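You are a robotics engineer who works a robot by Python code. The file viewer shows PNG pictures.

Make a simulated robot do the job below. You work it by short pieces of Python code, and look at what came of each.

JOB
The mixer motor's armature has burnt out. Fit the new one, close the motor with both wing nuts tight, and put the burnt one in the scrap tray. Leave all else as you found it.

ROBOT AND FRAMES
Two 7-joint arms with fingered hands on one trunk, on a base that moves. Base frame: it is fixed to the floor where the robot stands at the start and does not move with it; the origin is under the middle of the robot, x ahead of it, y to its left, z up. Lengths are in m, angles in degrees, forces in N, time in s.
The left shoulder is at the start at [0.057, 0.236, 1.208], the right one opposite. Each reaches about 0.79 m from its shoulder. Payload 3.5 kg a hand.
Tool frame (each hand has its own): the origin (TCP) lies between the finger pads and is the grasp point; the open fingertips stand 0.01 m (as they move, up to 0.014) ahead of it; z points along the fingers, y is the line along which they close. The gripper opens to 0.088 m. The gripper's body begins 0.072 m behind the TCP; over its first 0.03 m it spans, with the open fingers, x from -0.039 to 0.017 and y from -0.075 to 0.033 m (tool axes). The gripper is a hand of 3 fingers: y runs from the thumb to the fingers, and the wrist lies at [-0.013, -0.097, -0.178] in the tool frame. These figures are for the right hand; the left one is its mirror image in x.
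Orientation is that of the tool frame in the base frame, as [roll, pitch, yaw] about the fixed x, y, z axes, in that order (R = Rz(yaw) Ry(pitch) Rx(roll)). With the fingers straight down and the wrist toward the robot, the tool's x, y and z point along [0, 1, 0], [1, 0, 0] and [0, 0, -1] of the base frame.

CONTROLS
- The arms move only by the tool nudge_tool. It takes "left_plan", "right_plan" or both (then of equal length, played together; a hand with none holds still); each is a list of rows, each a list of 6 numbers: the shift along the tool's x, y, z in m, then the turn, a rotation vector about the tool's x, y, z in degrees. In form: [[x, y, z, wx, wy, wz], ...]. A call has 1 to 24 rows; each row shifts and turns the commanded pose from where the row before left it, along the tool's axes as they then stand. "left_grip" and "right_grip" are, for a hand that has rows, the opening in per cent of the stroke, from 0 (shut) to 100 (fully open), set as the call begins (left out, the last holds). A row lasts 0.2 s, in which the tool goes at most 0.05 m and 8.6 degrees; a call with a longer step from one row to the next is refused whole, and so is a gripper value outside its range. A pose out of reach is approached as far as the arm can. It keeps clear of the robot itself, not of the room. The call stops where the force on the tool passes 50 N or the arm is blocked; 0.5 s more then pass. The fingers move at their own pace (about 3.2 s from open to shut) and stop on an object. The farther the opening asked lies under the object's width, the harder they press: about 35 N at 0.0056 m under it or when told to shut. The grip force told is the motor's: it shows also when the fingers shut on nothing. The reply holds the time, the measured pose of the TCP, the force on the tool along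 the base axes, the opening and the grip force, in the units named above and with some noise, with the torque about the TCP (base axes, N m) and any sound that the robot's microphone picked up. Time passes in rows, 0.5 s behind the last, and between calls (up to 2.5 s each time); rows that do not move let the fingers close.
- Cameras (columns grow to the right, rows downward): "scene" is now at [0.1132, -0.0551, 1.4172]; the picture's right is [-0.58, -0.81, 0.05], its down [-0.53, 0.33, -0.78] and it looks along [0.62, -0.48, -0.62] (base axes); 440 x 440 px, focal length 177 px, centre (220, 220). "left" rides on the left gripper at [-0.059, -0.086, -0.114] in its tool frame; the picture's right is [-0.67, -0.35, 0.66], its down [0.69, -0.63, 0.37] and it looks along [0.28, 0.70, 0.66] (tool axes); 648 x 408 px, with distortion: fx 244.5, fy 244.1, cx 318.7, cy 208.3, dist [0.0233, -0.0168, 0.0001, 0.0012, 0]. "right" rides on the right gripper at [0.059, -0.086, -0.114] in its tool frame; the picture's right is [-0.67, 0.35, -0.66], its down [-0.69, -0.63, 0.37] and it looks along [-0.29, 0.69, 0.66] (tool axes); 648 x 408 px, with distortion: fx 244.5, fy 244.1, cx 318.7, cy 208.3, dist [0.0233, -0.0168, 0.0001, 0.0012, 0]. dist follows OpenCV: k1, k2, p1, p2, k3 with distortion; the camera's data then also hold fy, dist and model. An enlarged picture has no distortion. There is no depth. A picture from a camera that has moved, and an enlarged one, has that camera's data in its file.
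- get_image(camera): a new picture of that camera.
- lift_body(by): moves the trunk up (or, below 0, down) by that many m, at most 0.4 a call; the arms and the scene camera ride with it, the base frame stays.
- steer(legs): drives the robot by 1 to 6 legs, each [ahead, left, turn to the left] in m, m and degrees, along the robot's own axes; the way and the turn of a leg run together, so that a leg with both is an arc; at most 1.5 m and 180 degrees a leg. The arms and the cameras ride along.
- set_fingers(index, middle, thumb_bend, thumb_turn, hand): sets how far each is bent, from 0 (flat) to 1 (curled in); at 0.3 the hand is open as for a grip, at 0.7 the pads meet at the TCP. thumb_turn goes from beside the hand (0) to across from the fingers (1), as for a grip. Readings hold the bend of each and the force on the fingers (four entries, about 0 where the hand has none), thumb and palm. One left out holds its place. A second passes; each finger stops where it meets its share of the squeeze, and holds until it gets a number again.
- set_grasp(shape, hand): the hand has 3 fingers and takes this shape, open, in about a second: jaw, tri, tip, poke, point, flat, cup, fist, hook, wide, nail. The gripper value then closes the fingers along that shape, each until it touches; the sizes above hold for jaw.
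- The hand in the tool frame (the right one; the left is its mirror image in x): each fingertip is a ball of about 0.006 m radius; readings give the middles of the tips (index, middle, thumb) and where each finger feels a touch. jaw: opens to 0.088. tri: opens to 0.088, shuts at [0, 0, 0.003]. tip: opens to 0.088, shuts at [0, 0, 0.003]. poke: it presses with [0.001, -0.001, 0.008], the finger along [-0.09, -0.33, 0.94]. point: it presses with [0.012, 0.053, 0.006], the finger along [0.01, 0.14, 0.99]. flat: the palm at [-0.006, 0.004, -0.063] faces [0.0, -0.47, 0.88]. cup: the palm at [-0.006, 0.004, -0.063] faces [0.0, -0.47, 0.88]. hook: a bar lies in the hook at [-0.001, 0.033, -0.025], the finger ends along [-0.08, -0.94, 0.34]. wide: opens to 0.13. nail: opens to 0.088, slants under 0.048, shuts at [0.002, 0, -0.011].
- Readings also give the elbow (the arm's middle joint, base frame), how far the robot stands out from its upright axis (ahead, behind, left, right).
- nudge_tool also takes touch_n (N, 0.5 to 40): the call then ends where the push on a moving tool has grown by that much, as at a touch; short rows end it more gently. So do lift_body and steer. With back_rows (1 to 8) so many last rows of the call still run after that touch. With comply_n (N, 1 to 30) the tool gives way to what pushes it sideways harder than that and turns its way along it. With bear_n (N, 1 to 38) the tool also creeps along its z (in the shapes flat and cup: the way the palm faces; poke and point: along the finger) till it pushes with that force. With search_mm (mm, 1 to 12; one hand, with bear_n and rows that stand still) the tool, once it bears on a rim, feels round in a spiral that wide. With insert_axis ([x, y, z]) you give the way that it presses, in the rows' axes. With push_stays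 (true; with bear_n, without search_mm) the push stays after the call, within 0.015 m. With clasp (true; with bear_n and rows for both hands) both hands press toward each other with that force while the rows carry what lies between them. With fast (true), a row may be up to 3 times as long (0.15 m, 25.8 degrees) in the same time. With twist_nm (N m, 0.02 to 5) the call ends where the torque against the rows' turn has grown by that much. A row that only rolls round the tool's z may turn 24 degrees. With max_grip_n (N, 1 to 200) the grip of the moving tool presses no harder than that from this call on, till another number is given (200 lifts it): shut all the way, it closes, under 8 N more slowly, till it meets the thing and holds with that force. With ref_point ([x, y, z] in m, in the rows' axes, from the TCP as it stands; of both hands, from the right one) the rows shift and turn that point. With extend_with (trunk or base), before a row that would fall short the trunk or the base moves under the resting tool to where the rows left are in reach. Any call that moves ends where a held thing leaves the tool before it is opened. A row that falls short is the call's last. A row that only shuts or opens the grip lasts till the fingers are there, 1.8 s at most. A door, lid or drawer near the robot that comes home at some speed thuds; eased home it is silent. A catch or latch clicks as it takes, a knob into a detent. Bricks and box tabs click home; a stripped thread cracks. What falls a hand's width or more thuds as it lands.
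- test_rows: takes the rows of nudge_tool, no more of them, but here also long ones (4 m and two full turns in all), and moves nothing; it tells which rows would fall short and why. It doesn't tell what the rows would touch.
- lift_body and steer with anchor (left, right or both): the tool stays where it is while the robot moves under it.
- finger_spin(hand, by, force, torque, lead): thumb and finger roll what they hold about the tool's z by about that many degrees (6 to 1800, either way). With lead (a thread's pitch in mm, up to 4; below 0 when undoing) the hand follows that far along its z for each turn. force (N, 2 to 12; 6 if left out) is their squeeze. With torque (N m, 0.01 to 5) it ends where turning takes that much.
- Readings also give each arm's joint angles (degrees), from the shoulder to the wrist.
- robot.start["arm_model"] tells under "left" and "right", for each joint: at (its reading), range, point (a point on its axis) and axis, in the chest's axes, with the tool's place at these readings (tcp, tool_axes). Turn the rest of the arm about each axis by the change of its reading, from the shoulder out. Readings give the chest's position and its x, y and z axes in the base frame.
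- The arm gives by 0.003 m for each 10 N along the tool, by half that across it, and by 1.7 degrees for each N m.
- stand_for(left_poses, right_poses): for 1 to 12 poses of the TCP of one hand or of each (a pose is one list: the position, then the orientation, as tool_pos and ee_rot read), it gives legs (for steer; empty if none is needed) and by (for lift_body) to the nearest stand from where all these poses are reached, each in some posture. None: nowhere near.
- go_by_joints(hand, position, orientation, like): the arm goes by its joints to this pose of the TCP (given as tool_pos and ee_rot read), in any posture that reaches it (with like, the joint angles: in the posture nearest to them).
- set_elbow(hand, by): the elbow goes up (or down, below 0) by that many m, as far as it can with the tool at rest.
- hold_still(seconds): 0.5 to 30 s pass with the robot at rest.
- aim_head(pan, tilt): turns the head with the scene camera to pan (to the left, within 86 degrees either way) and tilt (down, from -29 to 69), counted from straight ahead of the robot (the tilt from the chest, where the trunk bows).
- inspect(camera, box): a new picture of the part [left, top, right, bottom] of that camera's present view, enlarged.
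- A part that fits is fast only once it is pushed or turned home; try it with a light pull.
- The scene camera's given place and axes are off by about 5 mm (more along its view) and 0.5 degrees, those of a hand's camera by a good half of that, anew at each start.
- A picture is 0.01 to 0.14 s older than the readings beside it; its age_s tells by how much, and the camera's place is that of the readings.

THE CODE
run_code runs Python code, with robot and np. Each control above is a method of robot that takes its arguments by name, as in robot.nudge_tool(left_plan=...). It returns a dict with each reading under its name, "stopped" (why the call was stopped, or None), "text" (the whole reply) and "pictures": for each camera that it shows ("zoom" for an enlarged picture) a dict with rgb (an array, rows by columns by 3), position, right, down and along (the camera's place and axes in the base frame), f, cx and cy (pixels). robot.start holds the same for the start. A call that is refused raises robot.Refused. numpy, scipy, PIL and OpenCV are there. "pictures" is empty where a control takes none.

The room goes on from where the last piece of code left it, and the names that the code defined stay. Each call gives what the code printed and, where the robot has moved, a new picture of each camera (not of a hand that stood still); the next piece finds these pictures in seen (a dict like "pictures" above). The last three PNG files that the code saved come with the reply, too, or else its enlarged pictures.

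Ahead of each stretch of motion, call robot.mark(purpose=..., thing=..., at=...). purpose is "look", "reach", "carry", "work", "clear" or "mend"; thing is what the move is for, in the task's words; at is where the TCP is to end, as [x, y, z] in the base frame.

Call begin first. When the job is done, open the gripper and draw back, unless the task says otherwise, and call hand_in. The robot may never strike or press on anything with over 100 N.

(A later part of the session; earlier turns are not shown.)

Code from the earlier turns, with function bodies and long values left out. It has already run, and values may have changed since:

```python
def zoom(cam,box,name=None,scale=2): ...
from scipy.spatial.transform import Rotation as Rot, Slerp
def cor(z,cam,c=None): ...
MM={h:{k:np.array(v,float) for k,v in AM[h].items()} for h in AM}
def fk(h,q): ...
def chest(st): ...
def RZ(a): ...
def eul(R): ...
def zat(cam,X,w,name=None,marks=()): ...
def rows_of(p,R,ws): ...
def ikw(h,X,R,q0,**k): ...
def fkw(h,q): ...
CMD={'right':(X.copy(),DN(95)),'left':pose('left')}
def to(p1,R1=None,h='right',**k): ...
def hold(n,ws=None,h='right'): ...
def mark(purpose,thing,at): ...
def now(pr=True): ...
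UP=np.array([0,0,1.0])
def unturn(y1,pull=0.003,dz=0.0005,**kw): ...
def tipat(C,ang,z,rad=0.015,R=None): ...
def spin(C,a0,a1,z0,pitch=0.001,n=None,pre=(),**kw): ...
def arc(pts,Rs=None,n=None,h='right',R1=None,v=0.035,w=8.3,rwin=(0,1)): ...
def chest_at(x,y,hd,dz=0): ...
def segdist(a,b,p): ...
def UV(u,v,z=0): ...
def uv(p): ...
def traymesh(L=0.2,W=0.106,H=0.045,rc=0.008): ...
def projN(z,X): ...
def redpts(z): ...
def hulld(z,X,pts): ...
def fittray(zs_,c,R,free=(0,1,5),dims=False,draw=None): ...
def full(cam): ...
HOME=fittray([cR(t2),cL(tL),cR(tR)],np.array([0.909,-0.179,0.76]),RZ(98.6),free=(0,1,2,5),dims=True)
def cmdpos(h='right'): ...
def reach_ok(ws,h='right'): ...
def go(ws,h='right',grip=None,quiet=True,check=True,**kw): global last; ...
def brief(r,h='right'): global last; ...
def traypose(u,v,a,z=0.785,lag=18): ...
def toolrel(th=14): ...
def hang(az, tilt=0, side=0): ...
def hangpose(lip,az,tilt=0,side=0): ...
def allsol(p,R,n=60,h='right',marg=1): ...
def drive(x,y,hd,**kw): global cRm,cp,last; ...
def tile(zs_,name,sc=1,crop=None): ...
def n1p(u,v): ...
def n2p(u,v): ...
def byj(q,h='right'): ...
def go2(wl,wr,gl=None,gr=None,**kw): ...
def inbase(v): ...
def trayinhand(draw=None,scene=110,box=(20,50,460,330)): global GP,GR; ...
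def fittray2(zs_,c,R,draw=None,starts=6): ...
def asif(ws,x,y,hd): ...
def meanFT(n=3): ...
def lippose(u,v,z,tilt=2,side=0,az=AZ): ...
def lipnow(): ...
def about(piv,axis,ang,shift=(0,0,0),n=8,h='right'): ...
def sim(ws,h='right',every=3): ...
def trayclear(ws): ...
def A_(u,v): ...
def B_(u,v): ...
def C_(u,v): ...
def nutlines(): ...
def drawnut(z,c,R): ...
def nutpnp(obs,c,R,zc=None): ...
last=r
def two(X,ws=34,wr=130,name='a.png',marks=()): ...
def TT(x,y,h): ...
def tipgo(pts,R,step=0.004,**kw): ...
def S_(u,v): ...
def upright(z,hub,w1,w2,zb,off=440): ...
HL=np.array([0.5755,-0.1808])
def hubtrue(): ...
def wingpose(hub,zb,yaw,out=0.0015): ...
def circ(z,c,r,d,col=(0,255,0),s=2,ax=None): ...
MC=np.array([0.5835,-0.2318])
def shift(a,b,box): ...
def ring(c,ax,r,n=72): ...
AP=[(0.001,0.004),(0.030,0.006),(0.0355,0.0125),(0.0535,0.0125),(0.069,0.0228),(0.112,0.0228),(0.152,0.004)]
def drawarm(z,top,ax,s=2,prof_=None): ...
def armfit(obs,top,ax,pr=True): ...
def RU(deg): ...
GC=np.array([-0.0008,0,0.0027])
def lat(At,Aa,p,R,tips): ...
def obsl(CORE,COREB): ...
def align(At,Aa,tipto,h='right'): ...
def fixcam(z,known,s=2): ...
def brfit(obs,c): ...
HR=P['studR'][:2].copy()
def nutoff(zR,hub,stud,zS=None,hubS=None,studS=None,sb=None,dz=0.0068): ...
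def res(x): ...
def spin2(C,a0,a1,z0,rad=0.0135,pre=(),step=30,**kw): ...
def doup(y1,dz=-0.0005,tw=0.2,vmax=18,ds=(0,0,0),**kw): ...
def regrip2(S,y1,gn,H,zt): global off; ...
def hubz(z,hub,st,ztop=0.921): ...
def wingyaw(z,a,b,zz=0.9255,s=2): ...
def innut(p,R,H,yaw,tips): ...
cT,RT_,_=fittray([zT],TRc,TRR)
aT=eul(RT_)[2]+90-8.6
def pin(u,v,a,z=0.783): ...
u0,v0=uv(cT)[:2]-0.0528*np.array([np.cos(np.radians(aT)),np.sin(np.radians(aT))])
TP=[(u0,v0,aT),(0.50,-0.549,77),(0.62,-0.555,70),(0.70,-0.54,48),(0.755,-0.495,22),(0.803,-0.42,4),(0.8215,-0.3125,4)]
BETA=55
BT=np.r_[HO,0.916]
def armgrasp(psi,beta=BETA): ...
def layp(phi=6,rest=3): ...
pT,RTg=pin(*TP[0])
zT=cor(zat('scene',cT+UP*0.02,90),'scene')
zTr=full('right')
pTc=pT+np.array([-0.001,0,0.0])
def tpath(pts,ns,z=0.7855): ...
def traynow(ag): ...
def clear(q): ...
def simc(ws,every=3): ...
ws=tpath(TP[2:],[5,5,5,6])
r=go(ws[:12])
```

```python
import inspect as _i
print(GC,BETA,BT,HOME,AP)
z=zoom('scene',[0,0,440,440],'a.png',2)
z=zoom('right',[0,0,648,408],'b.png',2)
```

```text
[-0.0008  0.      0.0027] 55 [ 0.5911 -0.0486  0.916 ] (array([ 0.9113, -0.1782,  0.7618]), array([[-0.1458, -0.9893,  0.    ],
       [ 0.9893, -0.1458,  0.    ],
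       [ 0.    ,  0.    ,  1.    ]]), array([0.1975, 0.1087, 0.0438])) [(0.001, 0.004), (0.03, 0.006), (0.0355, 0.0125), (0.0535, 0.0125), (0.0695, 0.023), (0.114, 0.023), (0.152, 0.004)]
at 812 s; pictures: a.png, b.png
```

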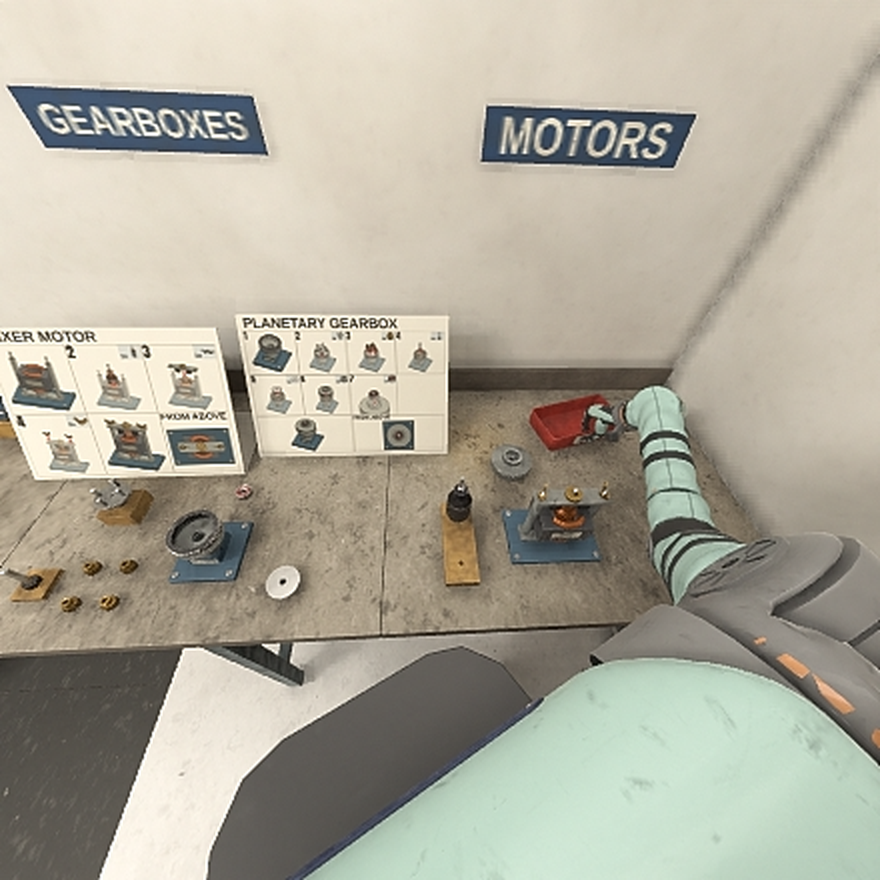

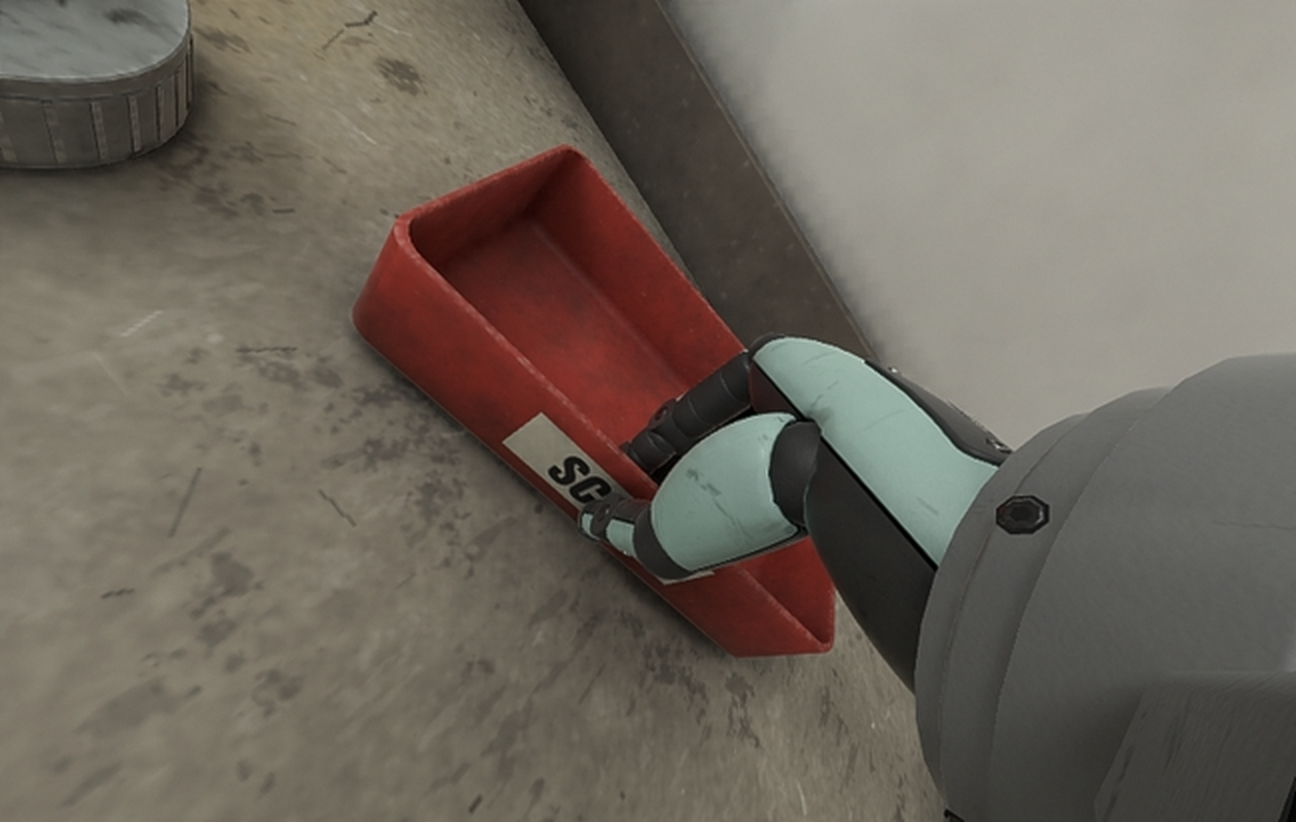

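```python
cp,cRm=chest(last)
print(MM['right']['range'])
def manifold(p,R,q0,step=4,n=60):
    out=[]
    m=MM['right']
    for sg in (1,-1):
        q=np.array(q0,float); prev=None; lst=[]
        for k in range(n):
            for _ in range(6):
                pp,RR,pts,axs=fk('right',q); e=np.r_[cRm.T@(p-cp)-pp,0.25*Rot.from_matrix(cRm.T@R@RR.T).as_rotvec()]
                J=np.r_[np.cross(axs,pp-pts).T,0.25*axs.T]; q=q+np.degrees(np.linalg.pinv(J)@e)
            if ((q<m['range'][:,0])|(q>m['range'][:,1])).any(): break
            lst.append(q.copy())
            nv=np.linalg.svd(J)[2][-1]
            if prev is None: nv*=sg*np.sign(nv[2])
            elif nv@prev<0: nv=-nv
            prev=nv; q=q+nv*step
        out=lst[::-1]+out if sg==-1 else lst
    return out
q=np.array(last['right_joint angles'])
for qq in manifold(*CMD['right'],q,8): print(qq.round(),fkw('right',qq)[2][3].round(3),clear(qq))
print()
for w in ws[12:]: q,ok=ikw('right',*w,q,marg=0.5)
for qq in manifold(*ws[-1],q,8): print(qq.round(),fkw('right',qq)[2][3].round(3),fkw('right',qq)[2][5].round(3),clear(qq))
```

```text
-11.] [ 0.509 -0.432  1.113] 0.17
[ 13.  74. -33.  62. 105. -28.  -9.] [ 0.504 -0.433  1.104] 0.168
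[ 11.  72. -27.  62. 102. -31.  -8.] [ 0.499 -0.434  1.095] 0.166
[  9.  69. -21.  62.  98. -34.  -7.] [ 0.494 -0.433  1.085] 0.163
[  8.  67. -16.  62.  95. -38.  -6.] [ 0.489 -0.432  1.074] 0.159
[  7.  64. -10.  61.  91. -41.  -6.] [ 0.484 -0.429  1.063] 0.156
[  7.  61.  -5.  61.  88. -45.  -6.] [ 0.479 -0.425  1.051] 0.151
[  7.  58.   1.  61.  85. -49.  -7.] [ 0.475 -0.419  1.04 ] 0.146
[  7.  55.   6.  61.  82. -52.  -7.] [ 0.472 -0.412  1.028] 0.14
[  7.  52.  12.  61.  78. -56.  -8.] [ 0.469 -0.404  1.017] 0.133
[  8.  48.  17.  62.  75. -60.  -9.] [ 0.467 -0.394  1.006] 0.126
[ 10.  45.  22.  62.  72. -63. -10.] [ 0.466 -0.383  0.996] 0.118
[ 11.  42.  27.  62.  69. -67. -12.] [ 0.466 -0.371  0.987] 0.11
[ 13.  39.  33.  62.  66. -70. -14.] [ 0.466 -0.358  0.98 ] 0.101
[ 15.  36.  38.  62.  62. -73. -15.] [ 0.468 -0.344  0.973] 0.092
[ 15.  36.  38.  62.  62. -73. -15.] [ 0.468 -0.344  0.973] 0.092
[ 17.  34.  43.  62.  59. -76. -18.] [ 0.471 -0.33   0.968] 0.083
[ 19.  31.  48.  62.  56. -79. -20.] [ 0.475 -0.316  0.965] 0.074
[ 22.  29.  54.  62.  52. -81. -22.] [ 0.479 -0.301  0.963] 0.065
[ 25.  27.  59.  63.  48. -83. -25.] [ 0.485 -0.287  0.963] 0.057
[ 28.  25.  64.  63.  45. -85. -28.] [ 0.491 -0.273  0.965] 0.05
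[ 31.  24.  70.  63.  41. -86. -31.] [ 0.497 -0.26   0.968] 0.046
[ 34.  23.  75.  63.  37. -87. -34.] [ 0.504 -0.248  0.972] 0.044
[ 37.  22.  80.  63.  33. -88. -37.] [ 0.511 -0.236  0.977] 0.046
[ 40.  22.  85.  63.  29. -89. -41.] [ 0.519 -0.226  0.984] 0.05
[ 43.  22.  90.  63.  25. -89. -44.] [ 0.527 -0.217  0.992] 0.057
[ 46.  22.  95.  63.  21. -88. -48.] [ 0.534 -0.209  1.   ] 0.063
[ 49.  22. 100.  63.  16. -88. -51.] [ 0.542 -0.203  1.01 ] 0.071
[ 51.  23. 105.  63.  12. -87. -55.] [ 0.549 -0.197  1.02 ] 0.079
[ 54.  24. 110.  63.   8. -86. -59.] [ 0.557 -0.193  1.03 ] 0.088
[ 57.  25. 114.  63.   3. -85. -62.] [ 0.564 -0.191  1.041] 0.096
[ 59.  26. 119.  63.  -1. -83. -66.] [ 0.571 -0.189  1.052] 0.104
[ 62.  28. 123.  62.  -5. -81. -69.] [ 0.577 -0.189  1.064] 0.112
[ 64.  30. 128.  62. -10. -79. -73.] [ 0.583 -0.19   1.075] 0.119
[ 66.  32. 132.  62. -14. -77. -76.] [ 0.588 -0.192  1.087] 0.125
[ 68.  34. 137.  62. -19. -75. -80.] [ 0.593 -0.195  1.098] 0.132
[ 70.  36. 141.  62. -23. -72. -83.] [ 0.597 -0.2    1.109] 0.138
[ 72.  38. 145.  62. -27. -70. -87.] [ 0.601 -0.205  1.12 ] 0.143

[  83.   60. -145.   68.   -2.  -10.  162.] [ 0.612 -0.258  1.202] [ 0.767 -0.22   0.963] 0.173
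[  82.   61. -143.   68.    2.  -10.  156.] [ 0.612 -0.262  1.201] [ 0.767 -0.22   0.963] 0.173
[  82.   62. -141.   68.    7.  -10.  150.] [ 0.611 -0.265  1.2  ] [ 0.767 -0.22   0.963] 0.172
[  81.   63. -139.   68.   12.  -11.  144.] [ 0.61  -0.269  1.199] [ 0.767 -0.22   0.963] 0.172
[  80.   63. -137.   68.   16.  -11.  138.] [ 0.609 -0.273  1.197] [ 0.767 -0.22   0.963] 0.171
[  79.   64. -135.   69.   21.  -11.  132.] [ 0.609 -0.277  1.196] [ 0.767 -0.22   0.963] 0.171
[  78.   65. -133.   69.   26.  -12.  126.] [ 0.608 -0.282  1.194] [ 0.767 -0.22   0.963] 0.17
[  77.   66. -130.   69.   30.  -12.  120.] [ 0.606 -0.286  1.192] [ 0.767 -0.22   0.963] 0.169
[  76.   66. -127.   69.   34.  -13.  114.] [ 0.605 -0.291  1.189] [ 0.767 -0.22   0.963] 0.168
[  74.   67. -124.   69.   39.  -14.  109.] [ 0.603 -0.296  1.187] [ 0.767 -0.22   0.963] 0.167
[  72.   68. -121.   69.   42.  -15.  103.] [ 0.602 -0.302  1.183] [ 0.767 -0.22   0.963] 0.166
[  70.   69. -117.   69.   46.  -16.   98.] [ 0.599 -0.308  1.179] [ 0.767 -0.22   0.963] 0.165
[  68.   69. -112.   69.   49.  -18.   93.] [ 0.597 -0.314  1.175] [ 0.767 -0.22   0.963] 0.163
[  65.   70. -107.   69.   52.  -19.   88.] [ 0.594 -0.32   1.169] [ 0.767 -0.22   0.963] 0.161
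[  62.   71. -102.   69.   54.  -21.   84.] [ 0.591 -0.327  1.163] [ 0.767 -0.22   0.963] 0.158
[ 59.  71. -96.  69.  56. -23.  80.] [ 0.588 -0.333  1.157] [ 0.767 -0.22   0.963] 0.155
[ 56.  71. -90.  69.  57. -25.  76.] [ 0.584 -0.338  1.15 ] [ 0.767 -0.22   0.963] 0.152
[ 52.  71. -84.  69.  58. -27.  73.] [ 0.58  -0.344  1.142] [ 0.767 -0.22   0.963] 0.148
[ 49.  71. -78.  69.  59. -29.  70.] [ 0.575 -0.349  1.134] [ 0.767 -0.22   0.963] 0.144
[ 46.  70. -72.  69.  59. -32.  67.] [ 0.571 -0.353  1.126] [ 0.767 -0.22   0.963] 0.14
[ 42.  69. -66.  69.  59. -34.  64.] [ 0.566 -0.357  1.116] [ 0.767 -0.22   0.963] 0.135
[ 39.  68. -60.  69.  59. -36.  62.] [ 0.561 -0.36   1.107] [ 0.767 -0.22   0.963] 0.13
[ 36.  66. -53.  69.  59. -39.  59.] [ 0.556 -0.362  1.096] [ 0.767 -0.22   0.963] 0.125
[ 33.  65. -47.  69.  59. -41.  56.] [ 0.55  -0.363  1.085] [ 0.767 -0.22   0.963] 0.119
[ 30.  63. -41.  68.  58. -44.  54.] [ 0.544 -0.363  1.074] [ 0.767 -0.22   0.963] 0.112
[ 28.  60. -35.  68.  57. -46.  51.] [ 0.538 -0.362  1.062] [ 0.767 -0.22   0.963] 0.105
[ 26.  58. -29.  68.  56. -49.  48.] [ 0.532 -0.36   1.05 ] [ 0.767 -0.22   0.963] 0.097
[ 24.  55. -23.  68.  55. -52.  45.] [ 0.525 -0.356  1.038] [ 0.767 -0.22   0.963] 0.088
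[ 23.  52. -17.  68.  53. -54.  42.] [ 0.519 -0.351  1.025] [ 0.767 -0.22   0.963] 0.08
[ 22.  48. -11.  68.  51. -57.  39.] [ 0.513 -0.344  1.013] [ 0.767 -0.22   0.963] 0.071
[ 22.  45.  -5.  68.  49. -60.  36.] [ 0.507 -0.335  1.002] [ 0.767 -0.22   0.963] 0.062
[ 22.  41.   0.  68.  47. -62.  33.] [ 0.501 -0.325  0.991] [ 0.767 -0.22   0.963] 0.055
[ 22.  38.   5.  68.  45. -64.  29.] [ 0.496 -0.313  0.981] [ 0.767 -0.22   0.963] 0.048
[ 22.  34.  11.  68.  43. -66.  26.] [ 0.492 -0.3    0.973] [ 0.767 -0.22   0.963] 0.043
[ 23.  31.  16.  68.  40. -68.  22.] [ 0.488 -0.286  0.966] [ 0.767 -0.22   0.963] 0.039
[ 24.  27.  21.  68.  37. -70.  19.] [ 0.485 -0.272  0.96 ] [ 0.767 -0.22   0.963] 0.034
[ 26.  24.  27.  68.  34. -71.  15.] [ 0.482 -0.256  0.956] [ 0.767 -0.22   0.963] 0.032
[ 26.  24.  27.  68.  34. -71.  15.] [ 0.482 -0.256  0.956] [ 0.767 -0.22   0.963] 0.032
[ 27.  21.  32.  68.  32. -72.  11.] [ 0.481 -0.241  0.953] [ 0.767 -0.22   0.963] 0.031
[ 29.  18.  37.  68.  29. -73.   7.] [ 0.48  -0.225  0.952] [ 0.767 -0.22   0.963] 0.03
[ 31.  15.  43.  68.  26. -73.   3.] [ 0.48  -0.209  0.953] [ 0.767 -0.22   0.963] 0.03
[ 33.  13.  48.  69.  23. -74.  -1.] [ 0.481 -0.194  0.955] [ 0.767 -0.22   0.963] 0.031
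[ 36.  11.  53.  69.  20. -74.  -5.] [ 0.483 -0.179  0.958] [ 0.767 -0.22   0.963] 0.033
[ 38.   9.  59.  69.  17. -73.  -9.] [ 0.485 -0.165  0.963] [ 0.767 -0.22   0.963] 0.036
[ 41.   7.  64.  69.  14. -73. -13.] [ 0.488 -0.152  0.968] [ 0.767 -0.22   0.963] 0.041
[ 44.   6.  69.  69.  11. -73. -17.] [ 0.491 -0.14   0.975] [ 0.767 -0.22   0.963] 0.047
[ 47.   5.  75.  69.   8. -72. -21.] [ 0.496 -0.128  0.983] [ 0.767 -0.22   0.963] 0.055
[ 50.   4.  80.  69.   5. -71. -25.] [ 0.5   -0.118  0.992] [ 0.767 -0.22   0.963] 0.064
[ 53.   4.  85.  69.   2. -70. -29.] [ 0.505 -0.108  1.001] [ 0.767 -0.22   0.963] 0.073
[ 56.   4.  91.  69.  -1. -68. -33.] [ 0.51  -0.1    1.011] [ 0.767 -0.22   0.963] 0.082
[ 59.   4.  96.  69.  -4. -67. -37.] [ 0.516 -0.093  1.022] [ 0.767 -0.22   0.963] 0.09
[ 62.   4. 101.  69.  -7. -65. -41.] [ 0.522 -0.087  1.033] [ 0.767 -0.22   0.963] 0.099
[ 65.   5. 106.  69. -10. -64. -45.] [ 0.528 -0.082  1.045] [ 0.767 -0.22   0.963] 0.107
[ 68.   6. 111.  69. -13. -62. -49.] [ 0.535 -0.079  1.057] [ 0.767 -0.22   0.963] 0.115
[ 70.   7. 117.  69. -16. -60. -53.] [ 0.541 -0.077  1.069] [ 0.767 -0.22   0.963] 0.123
[ 73.   9. 122.  69. -18. -58. -57.] [ 0.548 -0.076  1.081] [ 0.767 -0.22   0.963] 0.13
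[ 75.  11. 126.  69. -21. -55. -62.] [ 0.554 -0.077  1.094] [ 0.767 -0.22   0.963] 0.136
[ 78.  13. 131.  69. -24. -53. -66.] [ 0.561 -0.079  1.106] [ 0.767 -0.22   0.963] 0.143
[ 80.  15. 136.  69. -26. -51. -70.] [ 0.567 -0.082  1.118] [ 0.767 -0.22   0.963] 0.149
[ 82.  17. 141.  68. -29. -48. -75.] [ 0.574 -0.087  1.129] [ 0.767 -0.22   0.963] 0.154
[ 83.  20. 146.  68. -32. -46. -79.] [ 0.58  -0.093  1.14 ] [ 0.767 -0.22   0.963] 0.159
at 812 s; pictures: none, as the robot has not moved
```

```python
mark('mend','scrap tray',ws[-1][0])
r=robot.set_elbow(hand='right',by=0.14); brief(r); print(r['right_elbow'])
cp,cRm=chest(last); simc(ws[12:],1)
```

```text
t 813.3 [0.8382, -0.3438, 0.7837] [179.8, 0.1, 113.8] F [0.0, 0.5, -1.0] T [0.03, 0.01, 0.07] open 0.0001 ff [13.3, 8.0, 0.0, 0.0, 21.2, 0.0] q [13, 74, -34, 62, 106, -28, -10] [[0.003, 0.0011, 0.0035], [-0.0106, 0.0001, 0.0011], [0.0004, -0.0032, 0.0017]] 
[0.5037, -0.4359, 1.1031]
    0 True [ 18.  75. -40.  63.  96. -26.   5.] [ 0.51 -0.43  1.11] clear 0.161
    1 True [ 22.  75. -44.  64.  85. -26.  21.] [ 0.52 -0.42  1.11] clear 0.153
    2 True [ 24.  73. -46.  65.  76. -29.  34.] [ 0.53 -0.41  1.11] clear 0.146
    3 True [ 26.  72. -46.  66.  71. -31.  39.] [ 0.53 -0.4   1.1 ] clear 0.139
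    4 True [ 27.  71. -45.  67.  68. -33.  44.] [ 0.54 -0.4   1.1 ] clear 0.133
    5 True [ 28.  69. -45.  68.  65. -35.  47.] [ 0.54 -0.39  1.1 ] clear 0.128
    6 True [ 29.  68. -45.  68.  62. -38.  50.] [ 0.54 -0.38  1.09] clear 0.123
    7 True [ 31.  66. -45.  68.  60. -40.  53.] [ 0.54 -0.37  1.09] clear 0.119
    8 True [ 32.  64. -45.  68.  58. -42.  55.] [ 0.55 -0.36  1.08] clear 0.116
at 813 s; pictures: scene
```

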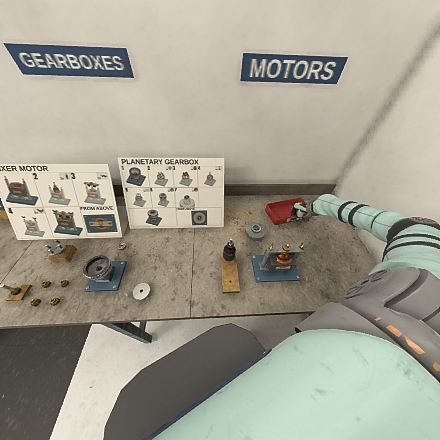

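```python
now()
ws2=ws[12:15]+tpath([(0.803,-0.42,4),(0.8215,-0.3125,1)],[6])
mark('carry','scrap tray',ws2[-1][0])
r=go(ws2[:5]); print(r['right_elbow']); cp,cRm=chest(last); c_=clear(np.array(last['right_joint angles'])); print(c_)
if not r['stopped'] and r['right_elbow'][2]>1.06:
    r=go(ws2[5:]); print(r['right_elbow']); cp,cRm=chest(last); print(clear(np.array(last['right_joint angles'])))
    tc,ta=traynow(1)
```

```text
cam-tcp [ 0.8385 -0.3435  0.7821] [179.8   0.1 113.7] minus cmd [ 3.4  0.5 -3.4]
t 815.2 [0.8569, -0.2589, 0.7853] [-179.8, 0.1, 101.5] F [0.4, 0.6, -1.2] T [0.0, -0.05, -0.01] open 0.0001 ff [14.4, 6.8, 0.0, 0.0, 20.7, 0.0] q [27, 72, -46, 68, 66, -34, 48] [[0.0049, 0.0018, 0.0033], [-0.0081, 0.0007, 0.0024], [0.0008, -0.0021, 0.0018]] 
[0.536, -0.3951, 1.1048]
0.135
t 816.4 [0.8611, -0.1874, 0.786] [179.8, 0.2, 99.6] F [-0.4, -0.5, -2.2] T [0.0, -0.03, -0.07] open 0.0002 ff [15.8, 6.8, 0.1, 0.0, 22.2, 0.0] q [32, 64, -45, 70, 56, -45, 62] [[0.0062, 0.0021, 0.0035], [-0.0073, -0.0009, 0.0019], [0.0015, -0.002, 0.0024]] 
[0.5493, -0.3637, 1.0797]
0.117
tray [ 0.9162 -0.1867  0.7596] [  0.   0. -91.]  med px 0.3 144
tray uv [ 0.878  -0.3216  0.7596] a -9.6 hand a 0.9 pinch in tray [  0.5 -54.4  23.8]
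at 816 s; pictures: scene, right, a.png
```

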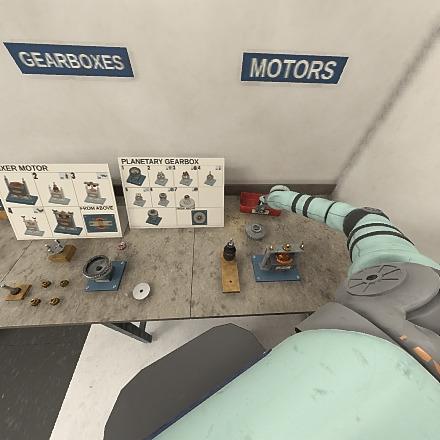

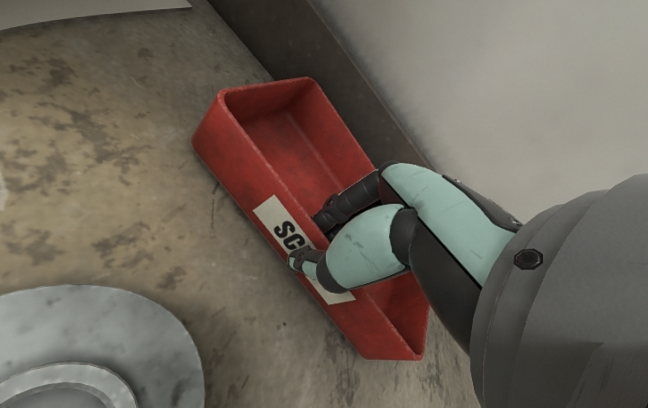

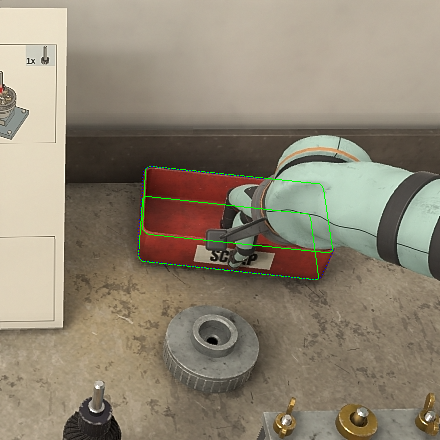

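```python
p_,R_=pin(0.8215,-0.3125,9,0.7835)
mark('carry','scrap tray',p_)
r=go(to(p_,R_,n=3))
mark('clear','scrap tray',p_)
r=go(hold(2),grip=24)
tc,ta=traynow(0)
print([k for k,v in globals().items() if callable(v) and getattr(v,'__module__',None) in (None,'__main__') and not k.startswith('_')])
```

```text
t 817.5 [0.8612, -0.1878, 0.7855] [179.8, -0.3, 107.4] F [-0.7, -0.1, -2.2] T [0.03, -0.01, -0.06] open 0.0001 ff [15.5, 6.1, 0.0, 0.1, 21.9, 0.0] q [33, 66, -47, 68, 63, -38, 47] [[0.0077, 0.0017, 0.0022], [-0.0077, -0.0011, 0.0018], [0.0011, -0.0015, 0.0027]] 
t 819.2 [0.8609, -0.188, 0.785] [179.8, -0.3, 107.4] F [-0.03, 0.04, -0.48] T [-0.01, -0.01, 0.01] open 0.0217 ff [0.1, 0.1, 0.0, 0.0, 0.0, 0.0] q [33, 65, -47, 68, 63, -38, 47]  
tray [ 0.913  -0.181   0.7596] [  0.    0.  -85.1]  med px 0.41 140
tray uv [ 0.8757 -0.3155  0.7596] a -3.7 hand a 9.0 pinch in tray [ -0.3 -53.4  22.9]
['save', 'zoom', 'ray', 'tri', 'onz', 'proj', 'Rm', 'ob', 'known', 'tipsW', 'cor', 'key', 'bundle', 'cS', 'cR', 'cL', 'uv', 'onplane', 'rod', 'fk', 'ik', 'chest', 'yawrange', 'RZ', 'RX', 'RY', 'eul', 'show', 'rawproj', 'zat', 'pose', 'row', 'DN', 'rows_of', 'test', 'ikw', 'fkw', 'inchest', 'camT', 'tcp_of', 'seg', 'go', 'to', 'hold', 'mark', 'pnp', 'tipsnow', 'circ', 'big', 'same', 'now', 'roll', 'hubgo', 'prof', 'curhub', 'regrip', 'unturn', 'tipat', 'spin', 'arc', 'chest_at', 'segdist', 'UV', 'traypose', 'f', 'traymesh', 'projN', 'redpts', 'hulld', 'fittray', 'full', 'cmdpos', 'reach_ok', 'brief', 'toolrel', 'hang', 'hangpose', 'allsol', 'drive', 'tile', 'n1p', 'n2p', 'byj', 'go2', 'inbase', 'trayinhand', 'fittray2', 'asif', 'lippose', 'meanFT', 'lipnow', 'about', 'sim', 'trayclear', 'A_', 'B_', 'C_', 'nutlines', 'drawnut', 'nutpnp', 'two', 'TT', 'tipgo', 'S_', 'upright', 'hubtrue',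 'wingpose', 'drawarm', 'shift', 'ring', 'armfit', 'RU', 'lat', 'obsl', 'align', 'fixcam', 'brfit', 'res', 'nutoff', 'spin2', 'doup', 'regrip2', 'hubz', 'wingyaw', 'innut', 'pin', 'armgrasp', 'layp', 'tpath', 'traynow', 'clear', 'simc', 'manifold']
at 819 s; pictures: scene, right, a.png
```

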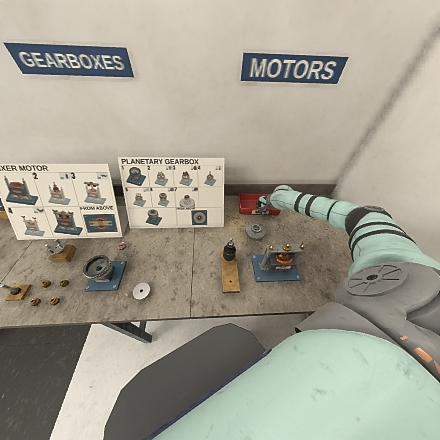

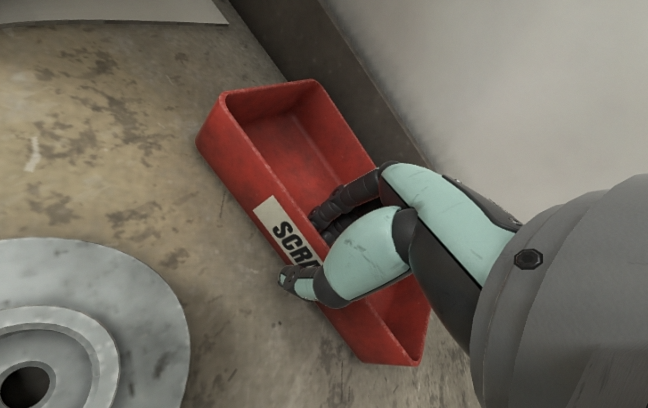

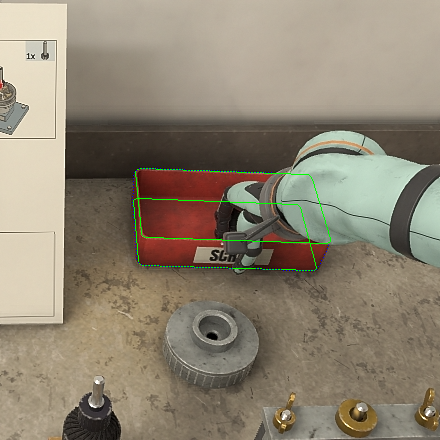

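```python
TRAY=(tc.copy(),ta)
cp,cRm=chest(last)
# hand spheres (tool frame): centre, radius
HS=[((0.005,0.049,0.002),0.008),((-0.009,0.05,0.003),0.008),((0,-0.05,0),0.008),((-0.002,0.045,-0.03),0.02),((-0.002,0.03,-0.06),0.024),((0,-0.045,-0.03),0.012),((-0.005,-0.04,-0.06),0.02),
    ((-0.011,0.005,-0.087),0.03),((-0.011,-0.047,-0.087),0.03),((-0.012,-0.03,-0.11),0.035),((-0.012,-0.065,-0.125),0.04),((-0.013,-0.097,-0.178),0.045),((0.059,-0.086,-0.114),0.028)]
HSc=np.array([h[0] for h in HS]); HSr=np.array([h[1] for h in HS])
md=(np.array(HR)-HL)/np.linalg.norm(np.array(HR)-HL); mn=np.array([-md[1],md[0]]); MC=(np.array(HL)+HR)/2
def dmotor(P):
    d=P[:,:2]-MC; a=np.abs(d@md)-0.072; b=np.abs(d@mn)-0.025; c=P[:,2]-0.927
    return np.linalg.norm(np.maximum(np.c_[a,b,c],0),axis=1)
def dcover(P):
    a=np.linalg.norm(P[:,:2]-[0.742,-0.159],axis=1)-0.04; c=P[:,2]-0.805
    return np.linalg.norm(np.maximum(np.c_[a,c],0),axis=1)
def hclear(p,R,q=None):
    P=p+HSc@R.T; r=HSr
    o=[(dmotor(P)-r).min(),(dcover(P)-r).min(),(P[:,2]-r-0.76).min()]
    if q is not None:
        pts=fkw('right',q)[2]; A=np.concatenate([np.linspace(pts[1],pts[3],25),np.linspace(pts[3],pts[5],25)])
        o+=[dmotor(A).min()-0.045,A[:,2].min()-0.045-0.76]
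    return (np.array(o)*1000).round()
q0=[-24,0,-13,124,-27,-48,120]
for psi in (25,35,45,55,65):
    p,R=armgrasp(psi); q,ok=ikw('right',p,R,q0); print(psi,p.round(3),np.round(eul(R)),ok,q.round(),fkw('right',q)[2][3].round(2),hclear(p,R,q))
p,R=armgrasp(55)
for qq in manifold(p,R,ikw('right',p,R,q0)[0],12): print(qq.round(),fkw('right',qq)[2][3].round(3),hclear(p,R,qq))
zs=cor(zat('scene',BT-UP*0.07,50),'scene'); drawarm(zs,BT,UP).save('a.png')
```

```text
25 [ 0.59  -0.049  0.83 ] [180. -55.  25.] True [-19. -20. -14. 115. -57. -67. 150.] [ 0.17 -0.19  0.93] [ 37. 100.  53. 150. 117.]
35 [ 0.59 -0.05  0.83] [180. -55.  35.] True [-23. -17. -12. 119. -50. -55. 135.] [ 0.16 -0.2   0.93] [ 34.  96.  53. 130. 117.]
45 [ 0.59 -0.05  0.83] [180. -55.  45.] True [-24.  -9. -12. 122. -37. -51. 126.] [ 0.17 -0.25  0.92] [ 27.  92.  53. 109. 116.]
55 [ 0.59 -0.05  0.83] [180. -55.  55.] True [-23.   1. -12. 124. -24. -48. 119.] [ 0.2  -0.3   0.92] [ 17.  90.  53.  88. 114.]
65 [ 0.59 -0.05  0.83] [180. -55.  65.] True [-23.  12. -12. 124. -12. -45. 114.] [ 0.23 -0.34  0.92] [  9.  87.  53.  66. 117.]
[-10.  35. -35. 125. -18. -79. 166.] [ 0.345 -0.395  0.947] [ 17.  90.  53.  87. 117.]
[-13.  30. -30. 124. -21. -74. 159.] [ 0.317 -0.386  0.938] [ 17.  90.  53.  88. 117.]
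[-16.  25. -26. 124. -23. -69. 152.] [ 0.289 -0.374  0.93 ] [ 17.  90.  53.  88. 117.]
[-18.  19. -22. 124. -24. -63. 144.] [ 0.263 -0.358  0.924] [ 17.  90.  53.  88. 117.]
[-20.  13. -18. 124. -25. -58. 136.] [ 0.238 -0.34   0.92 ] [ 17.  90.  53.  88. 115.]
[-22.   7. -15. 124. -25. -53. 128.] [ 0.216 -0.319  0.919] [ 17.  90.  53.  88. 114.]
[-23.   1. -12. 124. -24. -48. 119.] [ 0.196 -0.296  0.919] [ 17.  90.  53.  88. 114.]
[-23.   1. -12. 124. -24. -48. 119.] [ 0.196 -0.296  0.919] [ 17.  90.  53.  88. 114.]
[-24.  -4.  -9. 124. -23. -44. 111.] [ 0.18  -0.272  0.921] [ 17.  90.  53.  88. 116.]
[-25. -10.  -6. 124. -20. -41. 101.] [ 0.166 -0.249  0.924] [ 17.  90.  53.  88. 117.]
[-26. -15.  -3. 124. -16. -38.  92.] [ 0.156 -0.226  0.929] [ 17.  90.  53.  88. 117.]
[-26. -20.  -0. 124. -12. -35.  83.] [ 0.149 -0.205  0.935] [ 17.  90.  53.  88. 117.]
at 819 s; pictures: a.png
```

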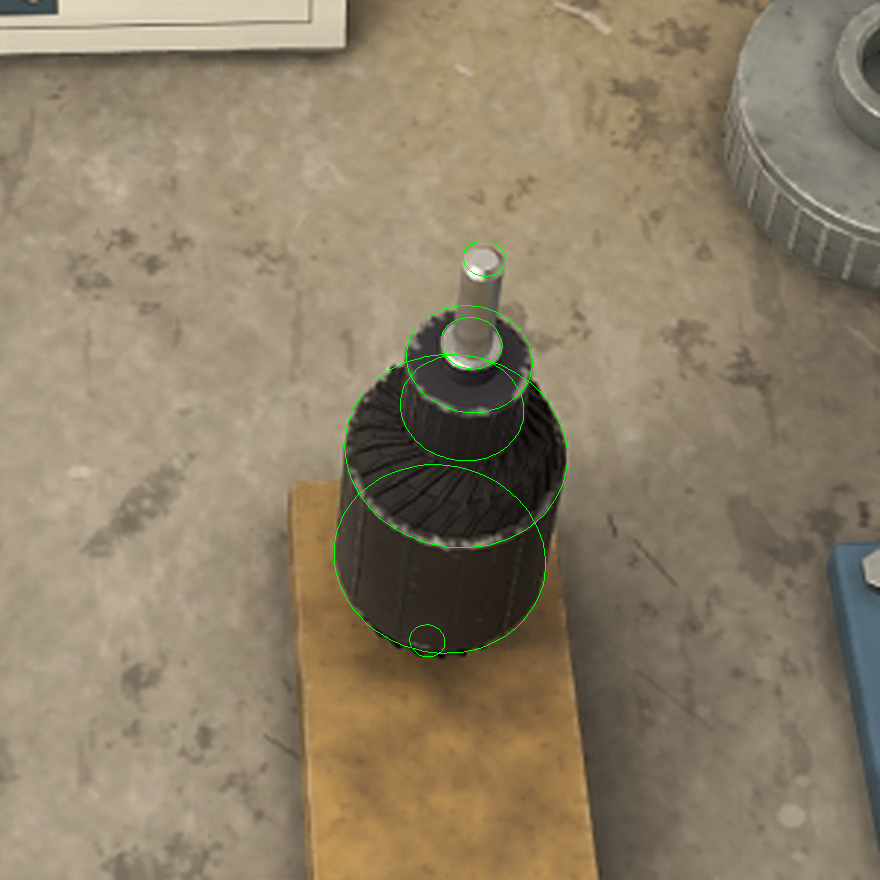

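```python
PSI=52
gp,gR=armgrasp(PSI)
def simh(ws,every=1,q=None):
    q=np.array(last['right_joint angles'] if q is None else q)
    for i,w in enumerate(ws):
        q,ok=ikw('right',*w,q,marg=0.5,it=40)
        P=w[0]+HSc@w[1].T; da=(np.linalg.norm(P[:,None]-np.linspace(BT,BT-UP*0.05,6)[None],axis=2)-HSr[:,None]).min()
        if i%every==every-1 or i==len(ws)-1: print('  ',i,ok,w[0].round(3),q.round(),fkw('right',q)[2][3].round(2),hclear(*w,q),'shaft',round(da*1000))
    return q
p0=CMD['right'][0]
wsA=arc([p0+UP*0.10,[0.74,-0.08,0.96],np.r_[gp[:2],0.955],np.r_[gp[:2],0.885]],R1=gR,v=0.035,rwin=(0.1,0.8))
print(len(wsA)); simh(wsA)
print(robot.test_rows(right_plan=rows_of(*CMD['right'],wsA))['text'])
```

```text
18
   0 True [ 0.859 -0.186  0.798] [ 33.  67. -47.  70.  65. -39.  47.] [ 0.55 -0.37  1.09] [123.  33.  27.  70. 171.] shaft 171
   1 True [ 0.859 -0.186  0.816] [ 33.  69. -46.  73.  66. -42.  49.] [ 0.55 -0.38  1.11] [129.  35.  45.  84. 189.] shaft 172
   2 True [ 0.859 -0.186  0.839] [ 33.  72. -45.  76.  67. -43.  51.] [ 0.55 -0.39  1.12] [134.  44.  68.  98. 210.] shaft 175
   3 True [ 0.857 -0.184  0.864] [ 31.  75. -42.  81.  66. -43.  59.] [ 0.54 -0.4   1.13] [139.  59.  94. 112. 231.] shaft 180
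   4 True [ 0.846 -0.175  0.888] [ 28.  78. -39.  88.  62. -45.  72.] [ 0.54 -0.41  1.14] [139.  74. 116. 121. 249.] shaft 177
   5 True [ 0.827 -0.158  0.904] [ 24.  80. -35.  97.  55. -48.  88.] [ 0.53 -0.42  1.14] [129.  86. 131. 121. 258.] shaft 164
   6 True [ 0.805 -0.138  0.918] [ 20.  79. -30. 104.  49. -53. 103.] [ 0.52 -0.43  1.14] [115.  99. 144. 116. 264.] shaft 151
   7 True [ 0.783 -0.118  0.932] [ 16.  77. -25. 112.  44. -61. 117.] [ 0.51 -0.43  1.13] [102. 114. 158. 111. 269.] shaft 142
   8 True [ 0.76  -0.098  0.947] [ 13.  73. -21. 119.  40. -70. 129.] [ 0.51 -0.43  1.1 ] [ 92. 133. 173. 109. 274.] shaft 121
   9 True [ 0.732 -0.082  0.956] [ 10.  66. -17. 126.  37. -81. 138.] [ 0.49 -0.43  1.07] [ 81. 143. 183. 103. 263.] shaft 94
   10 True [ 0.701 -0.072  0.959] [  6.  56. -15. 132.  31. -90. 144.] [ 0.47 -0.41  1.02] [ 70. 143. 186.  88. 217.] shaft 68
   11 True [ 0.669 -0.066  0.958] [  1.  44. -14. 137.  22. -96. 146.] [ 0.42 -0.39  0.98] [ 63. 142. 184.  85. 171.] shaft 45
   12 True [ 0.64  -0.06   0.957] [ -3.  33. -15. 141.  11. -98. 147.] [ 0.38 -0.37  0.94] [ 51. 145. 181.  95. 135.] shaft 36
   13 True [ 0.612 -0.054  0.955] [ -7.  25. -18. 143.   2. -97. 145.] [ 0.34 -0.35  0.92] [ 51. 152. 178. 114. 117.] shaft 42
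   14 True [ 0.593 -0.051  0.94 ] [-11.  21. -21. 143.  -5. -92. 142.] [ 0.3  -0.35  0.92] [ 43. 149. 163. 123. 113.] shaft 45
   15 True [ 0.59  -0.05   0.918] [-14.  19. -22. 139. -11. -86. 141.] [ 0.28 -0.35  0.92] [ 29. 134. 141. 116. 113.] shaft 36
   16 True [ 0.59  -0.05   0.899] [-16.  17. -21. 136. -15. -80. 140.] [ 0.27 -0.35  0.92] [ 22. 121. 122. 108. 113.] shaft 33
   17 True [ 0.59  -0.05   0.885] [-17.  15. -21. 134. -18. -75. 139.] [ 0.26 -0.34  0.92] [ 20. 112. 108. 103. 113.] shaft 33
every row is in reach
right fingertips at the last pose, as now bent (base frame): [[0.607, -0.056, 0.888], [0.602, -0.061, 0.877], [0.578, -0.038, 0.885]]
at 819 s; pictures: scene
```

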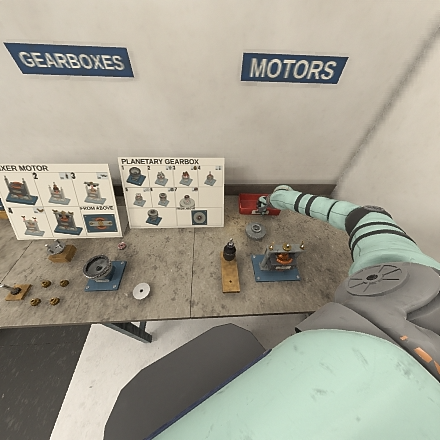

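```python
mark('reach','burnt armature',gp)
wsA=arc([p0+UP*0.10,[0.74,-0.08,0.96],np.r_[gp[:2],0.955],np.r_[gp[:2],0.885]],R1=gR,n=20,rwin=(0.1,0.8))
r=go(wsA,grip=78,max_grip_n=28)
cp,cRm=chest(last); p,R=now()
zr=full('right'); drawarm(zr,BT,UP).save('a.png')
zs=cor(zat('scene',BT-UP*0.05,70),'scene'); drawarm(zs,BT,UP).save('b.png')
lat(BT,UP,p,R,last['right_fingertips'])
```

```text
t 824.2 [0.5919, -0.0478, 0.8867] [-179.9, -54.9, 52.0] F [-0.2, -1.1, -0.4] T [-0.01, 0.0, 0.05] open 0.0686 ff [0.0, 0.0, 0.0, 0.0, 0.0, 0.0] q [-16, 18, -22, 134, -16, -78, 141]  
   cam-tcp [ 0.5921 -0.0483  0.8864] [180.  -54.9  52. ] minus cmd [2.  1.7 1.4]
   lateral 7.2  across 41.1  down 28.0
   lateral -2.3  across 41.1  down 39.1
   lateral 3.0  across -40.8  down 30.4
at 824 s; pictures: scene, right, a.png, b.png
```

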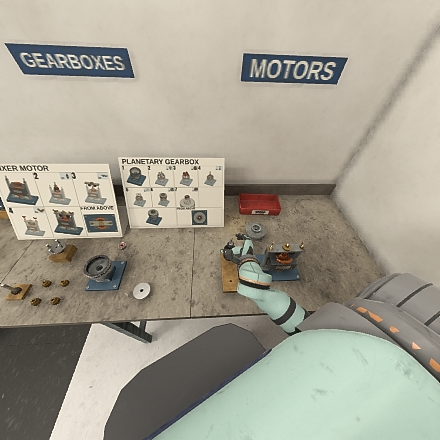

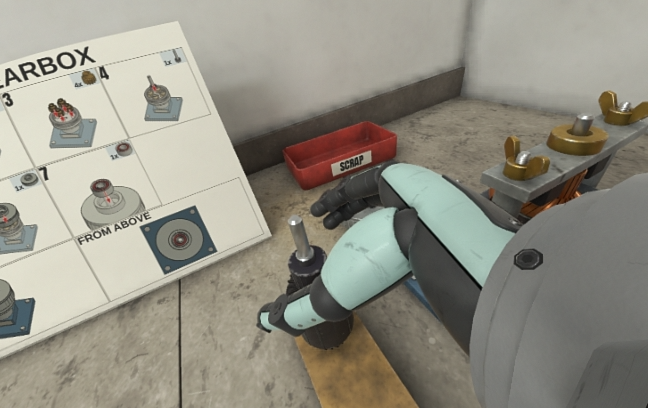

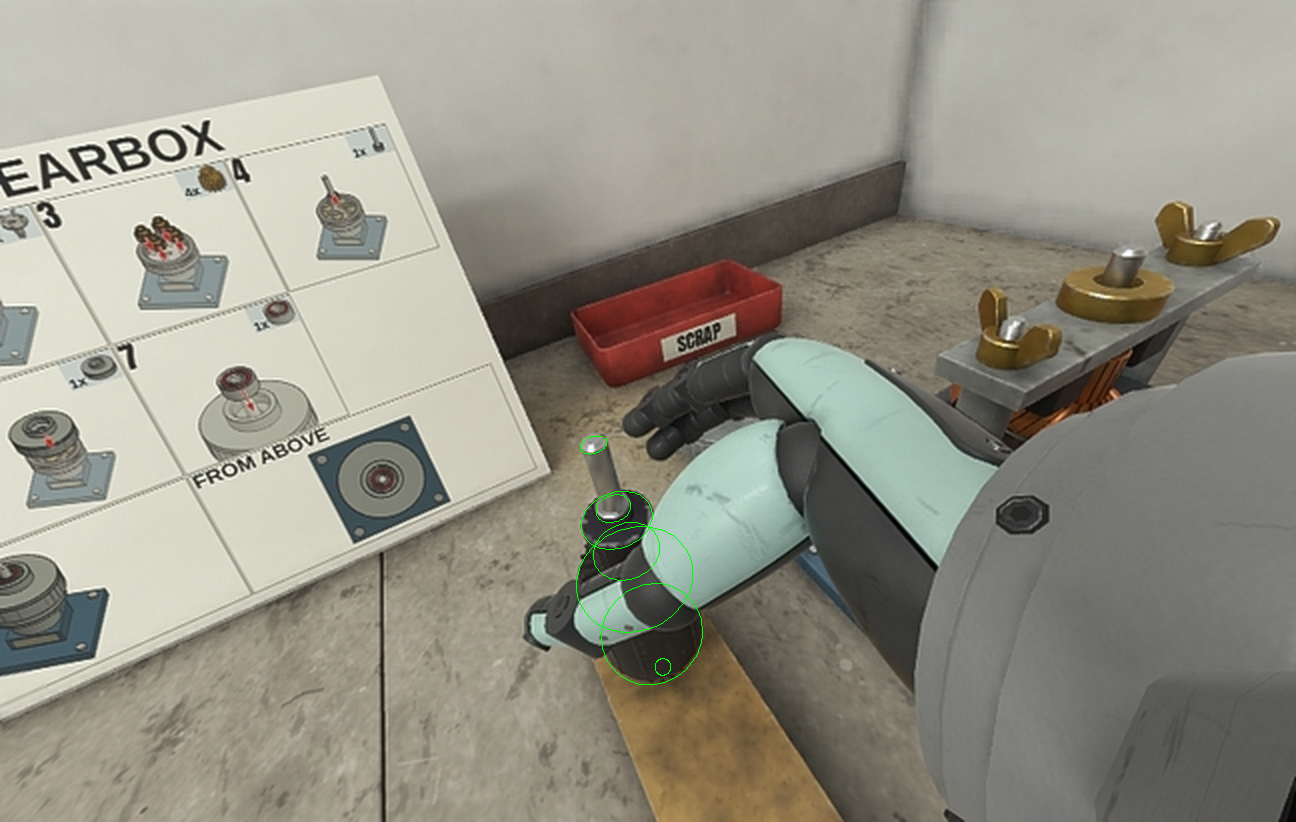

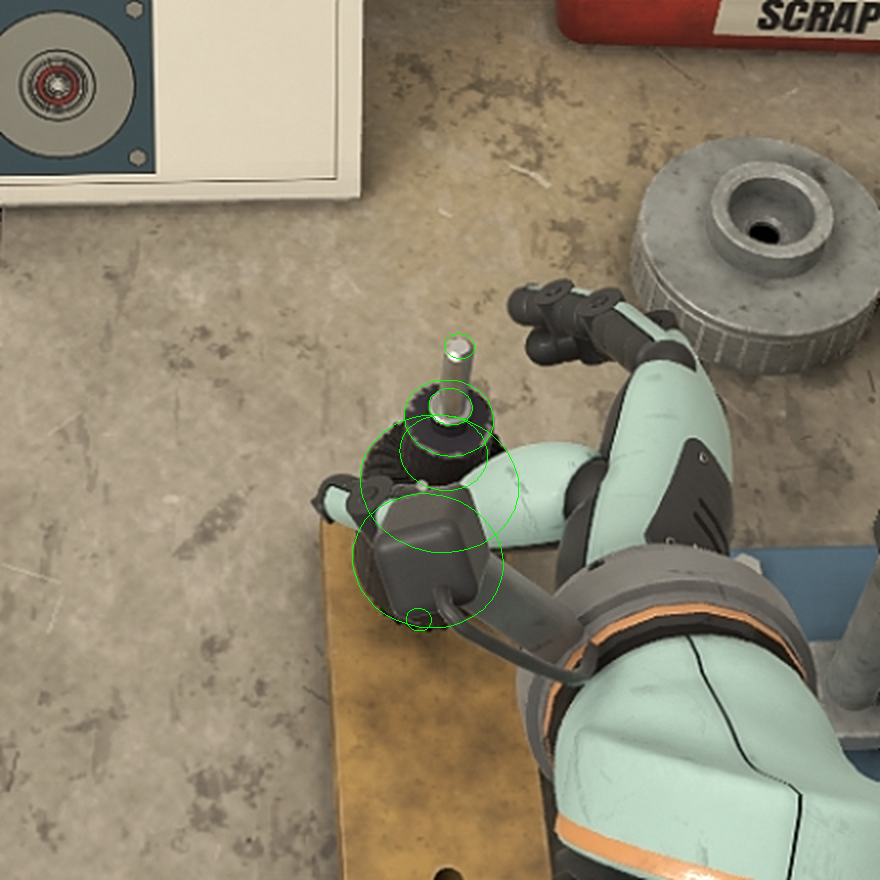

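```python
z1=zoom('right',[470,80,648,192],'a.png',2)
z2=cor(zat('right',BT-UP*0.05,240),'right'); drawarm(z2,BT,UP).save('b.png')
```

```text
at 824 s; pictures: a.png, b.png
```

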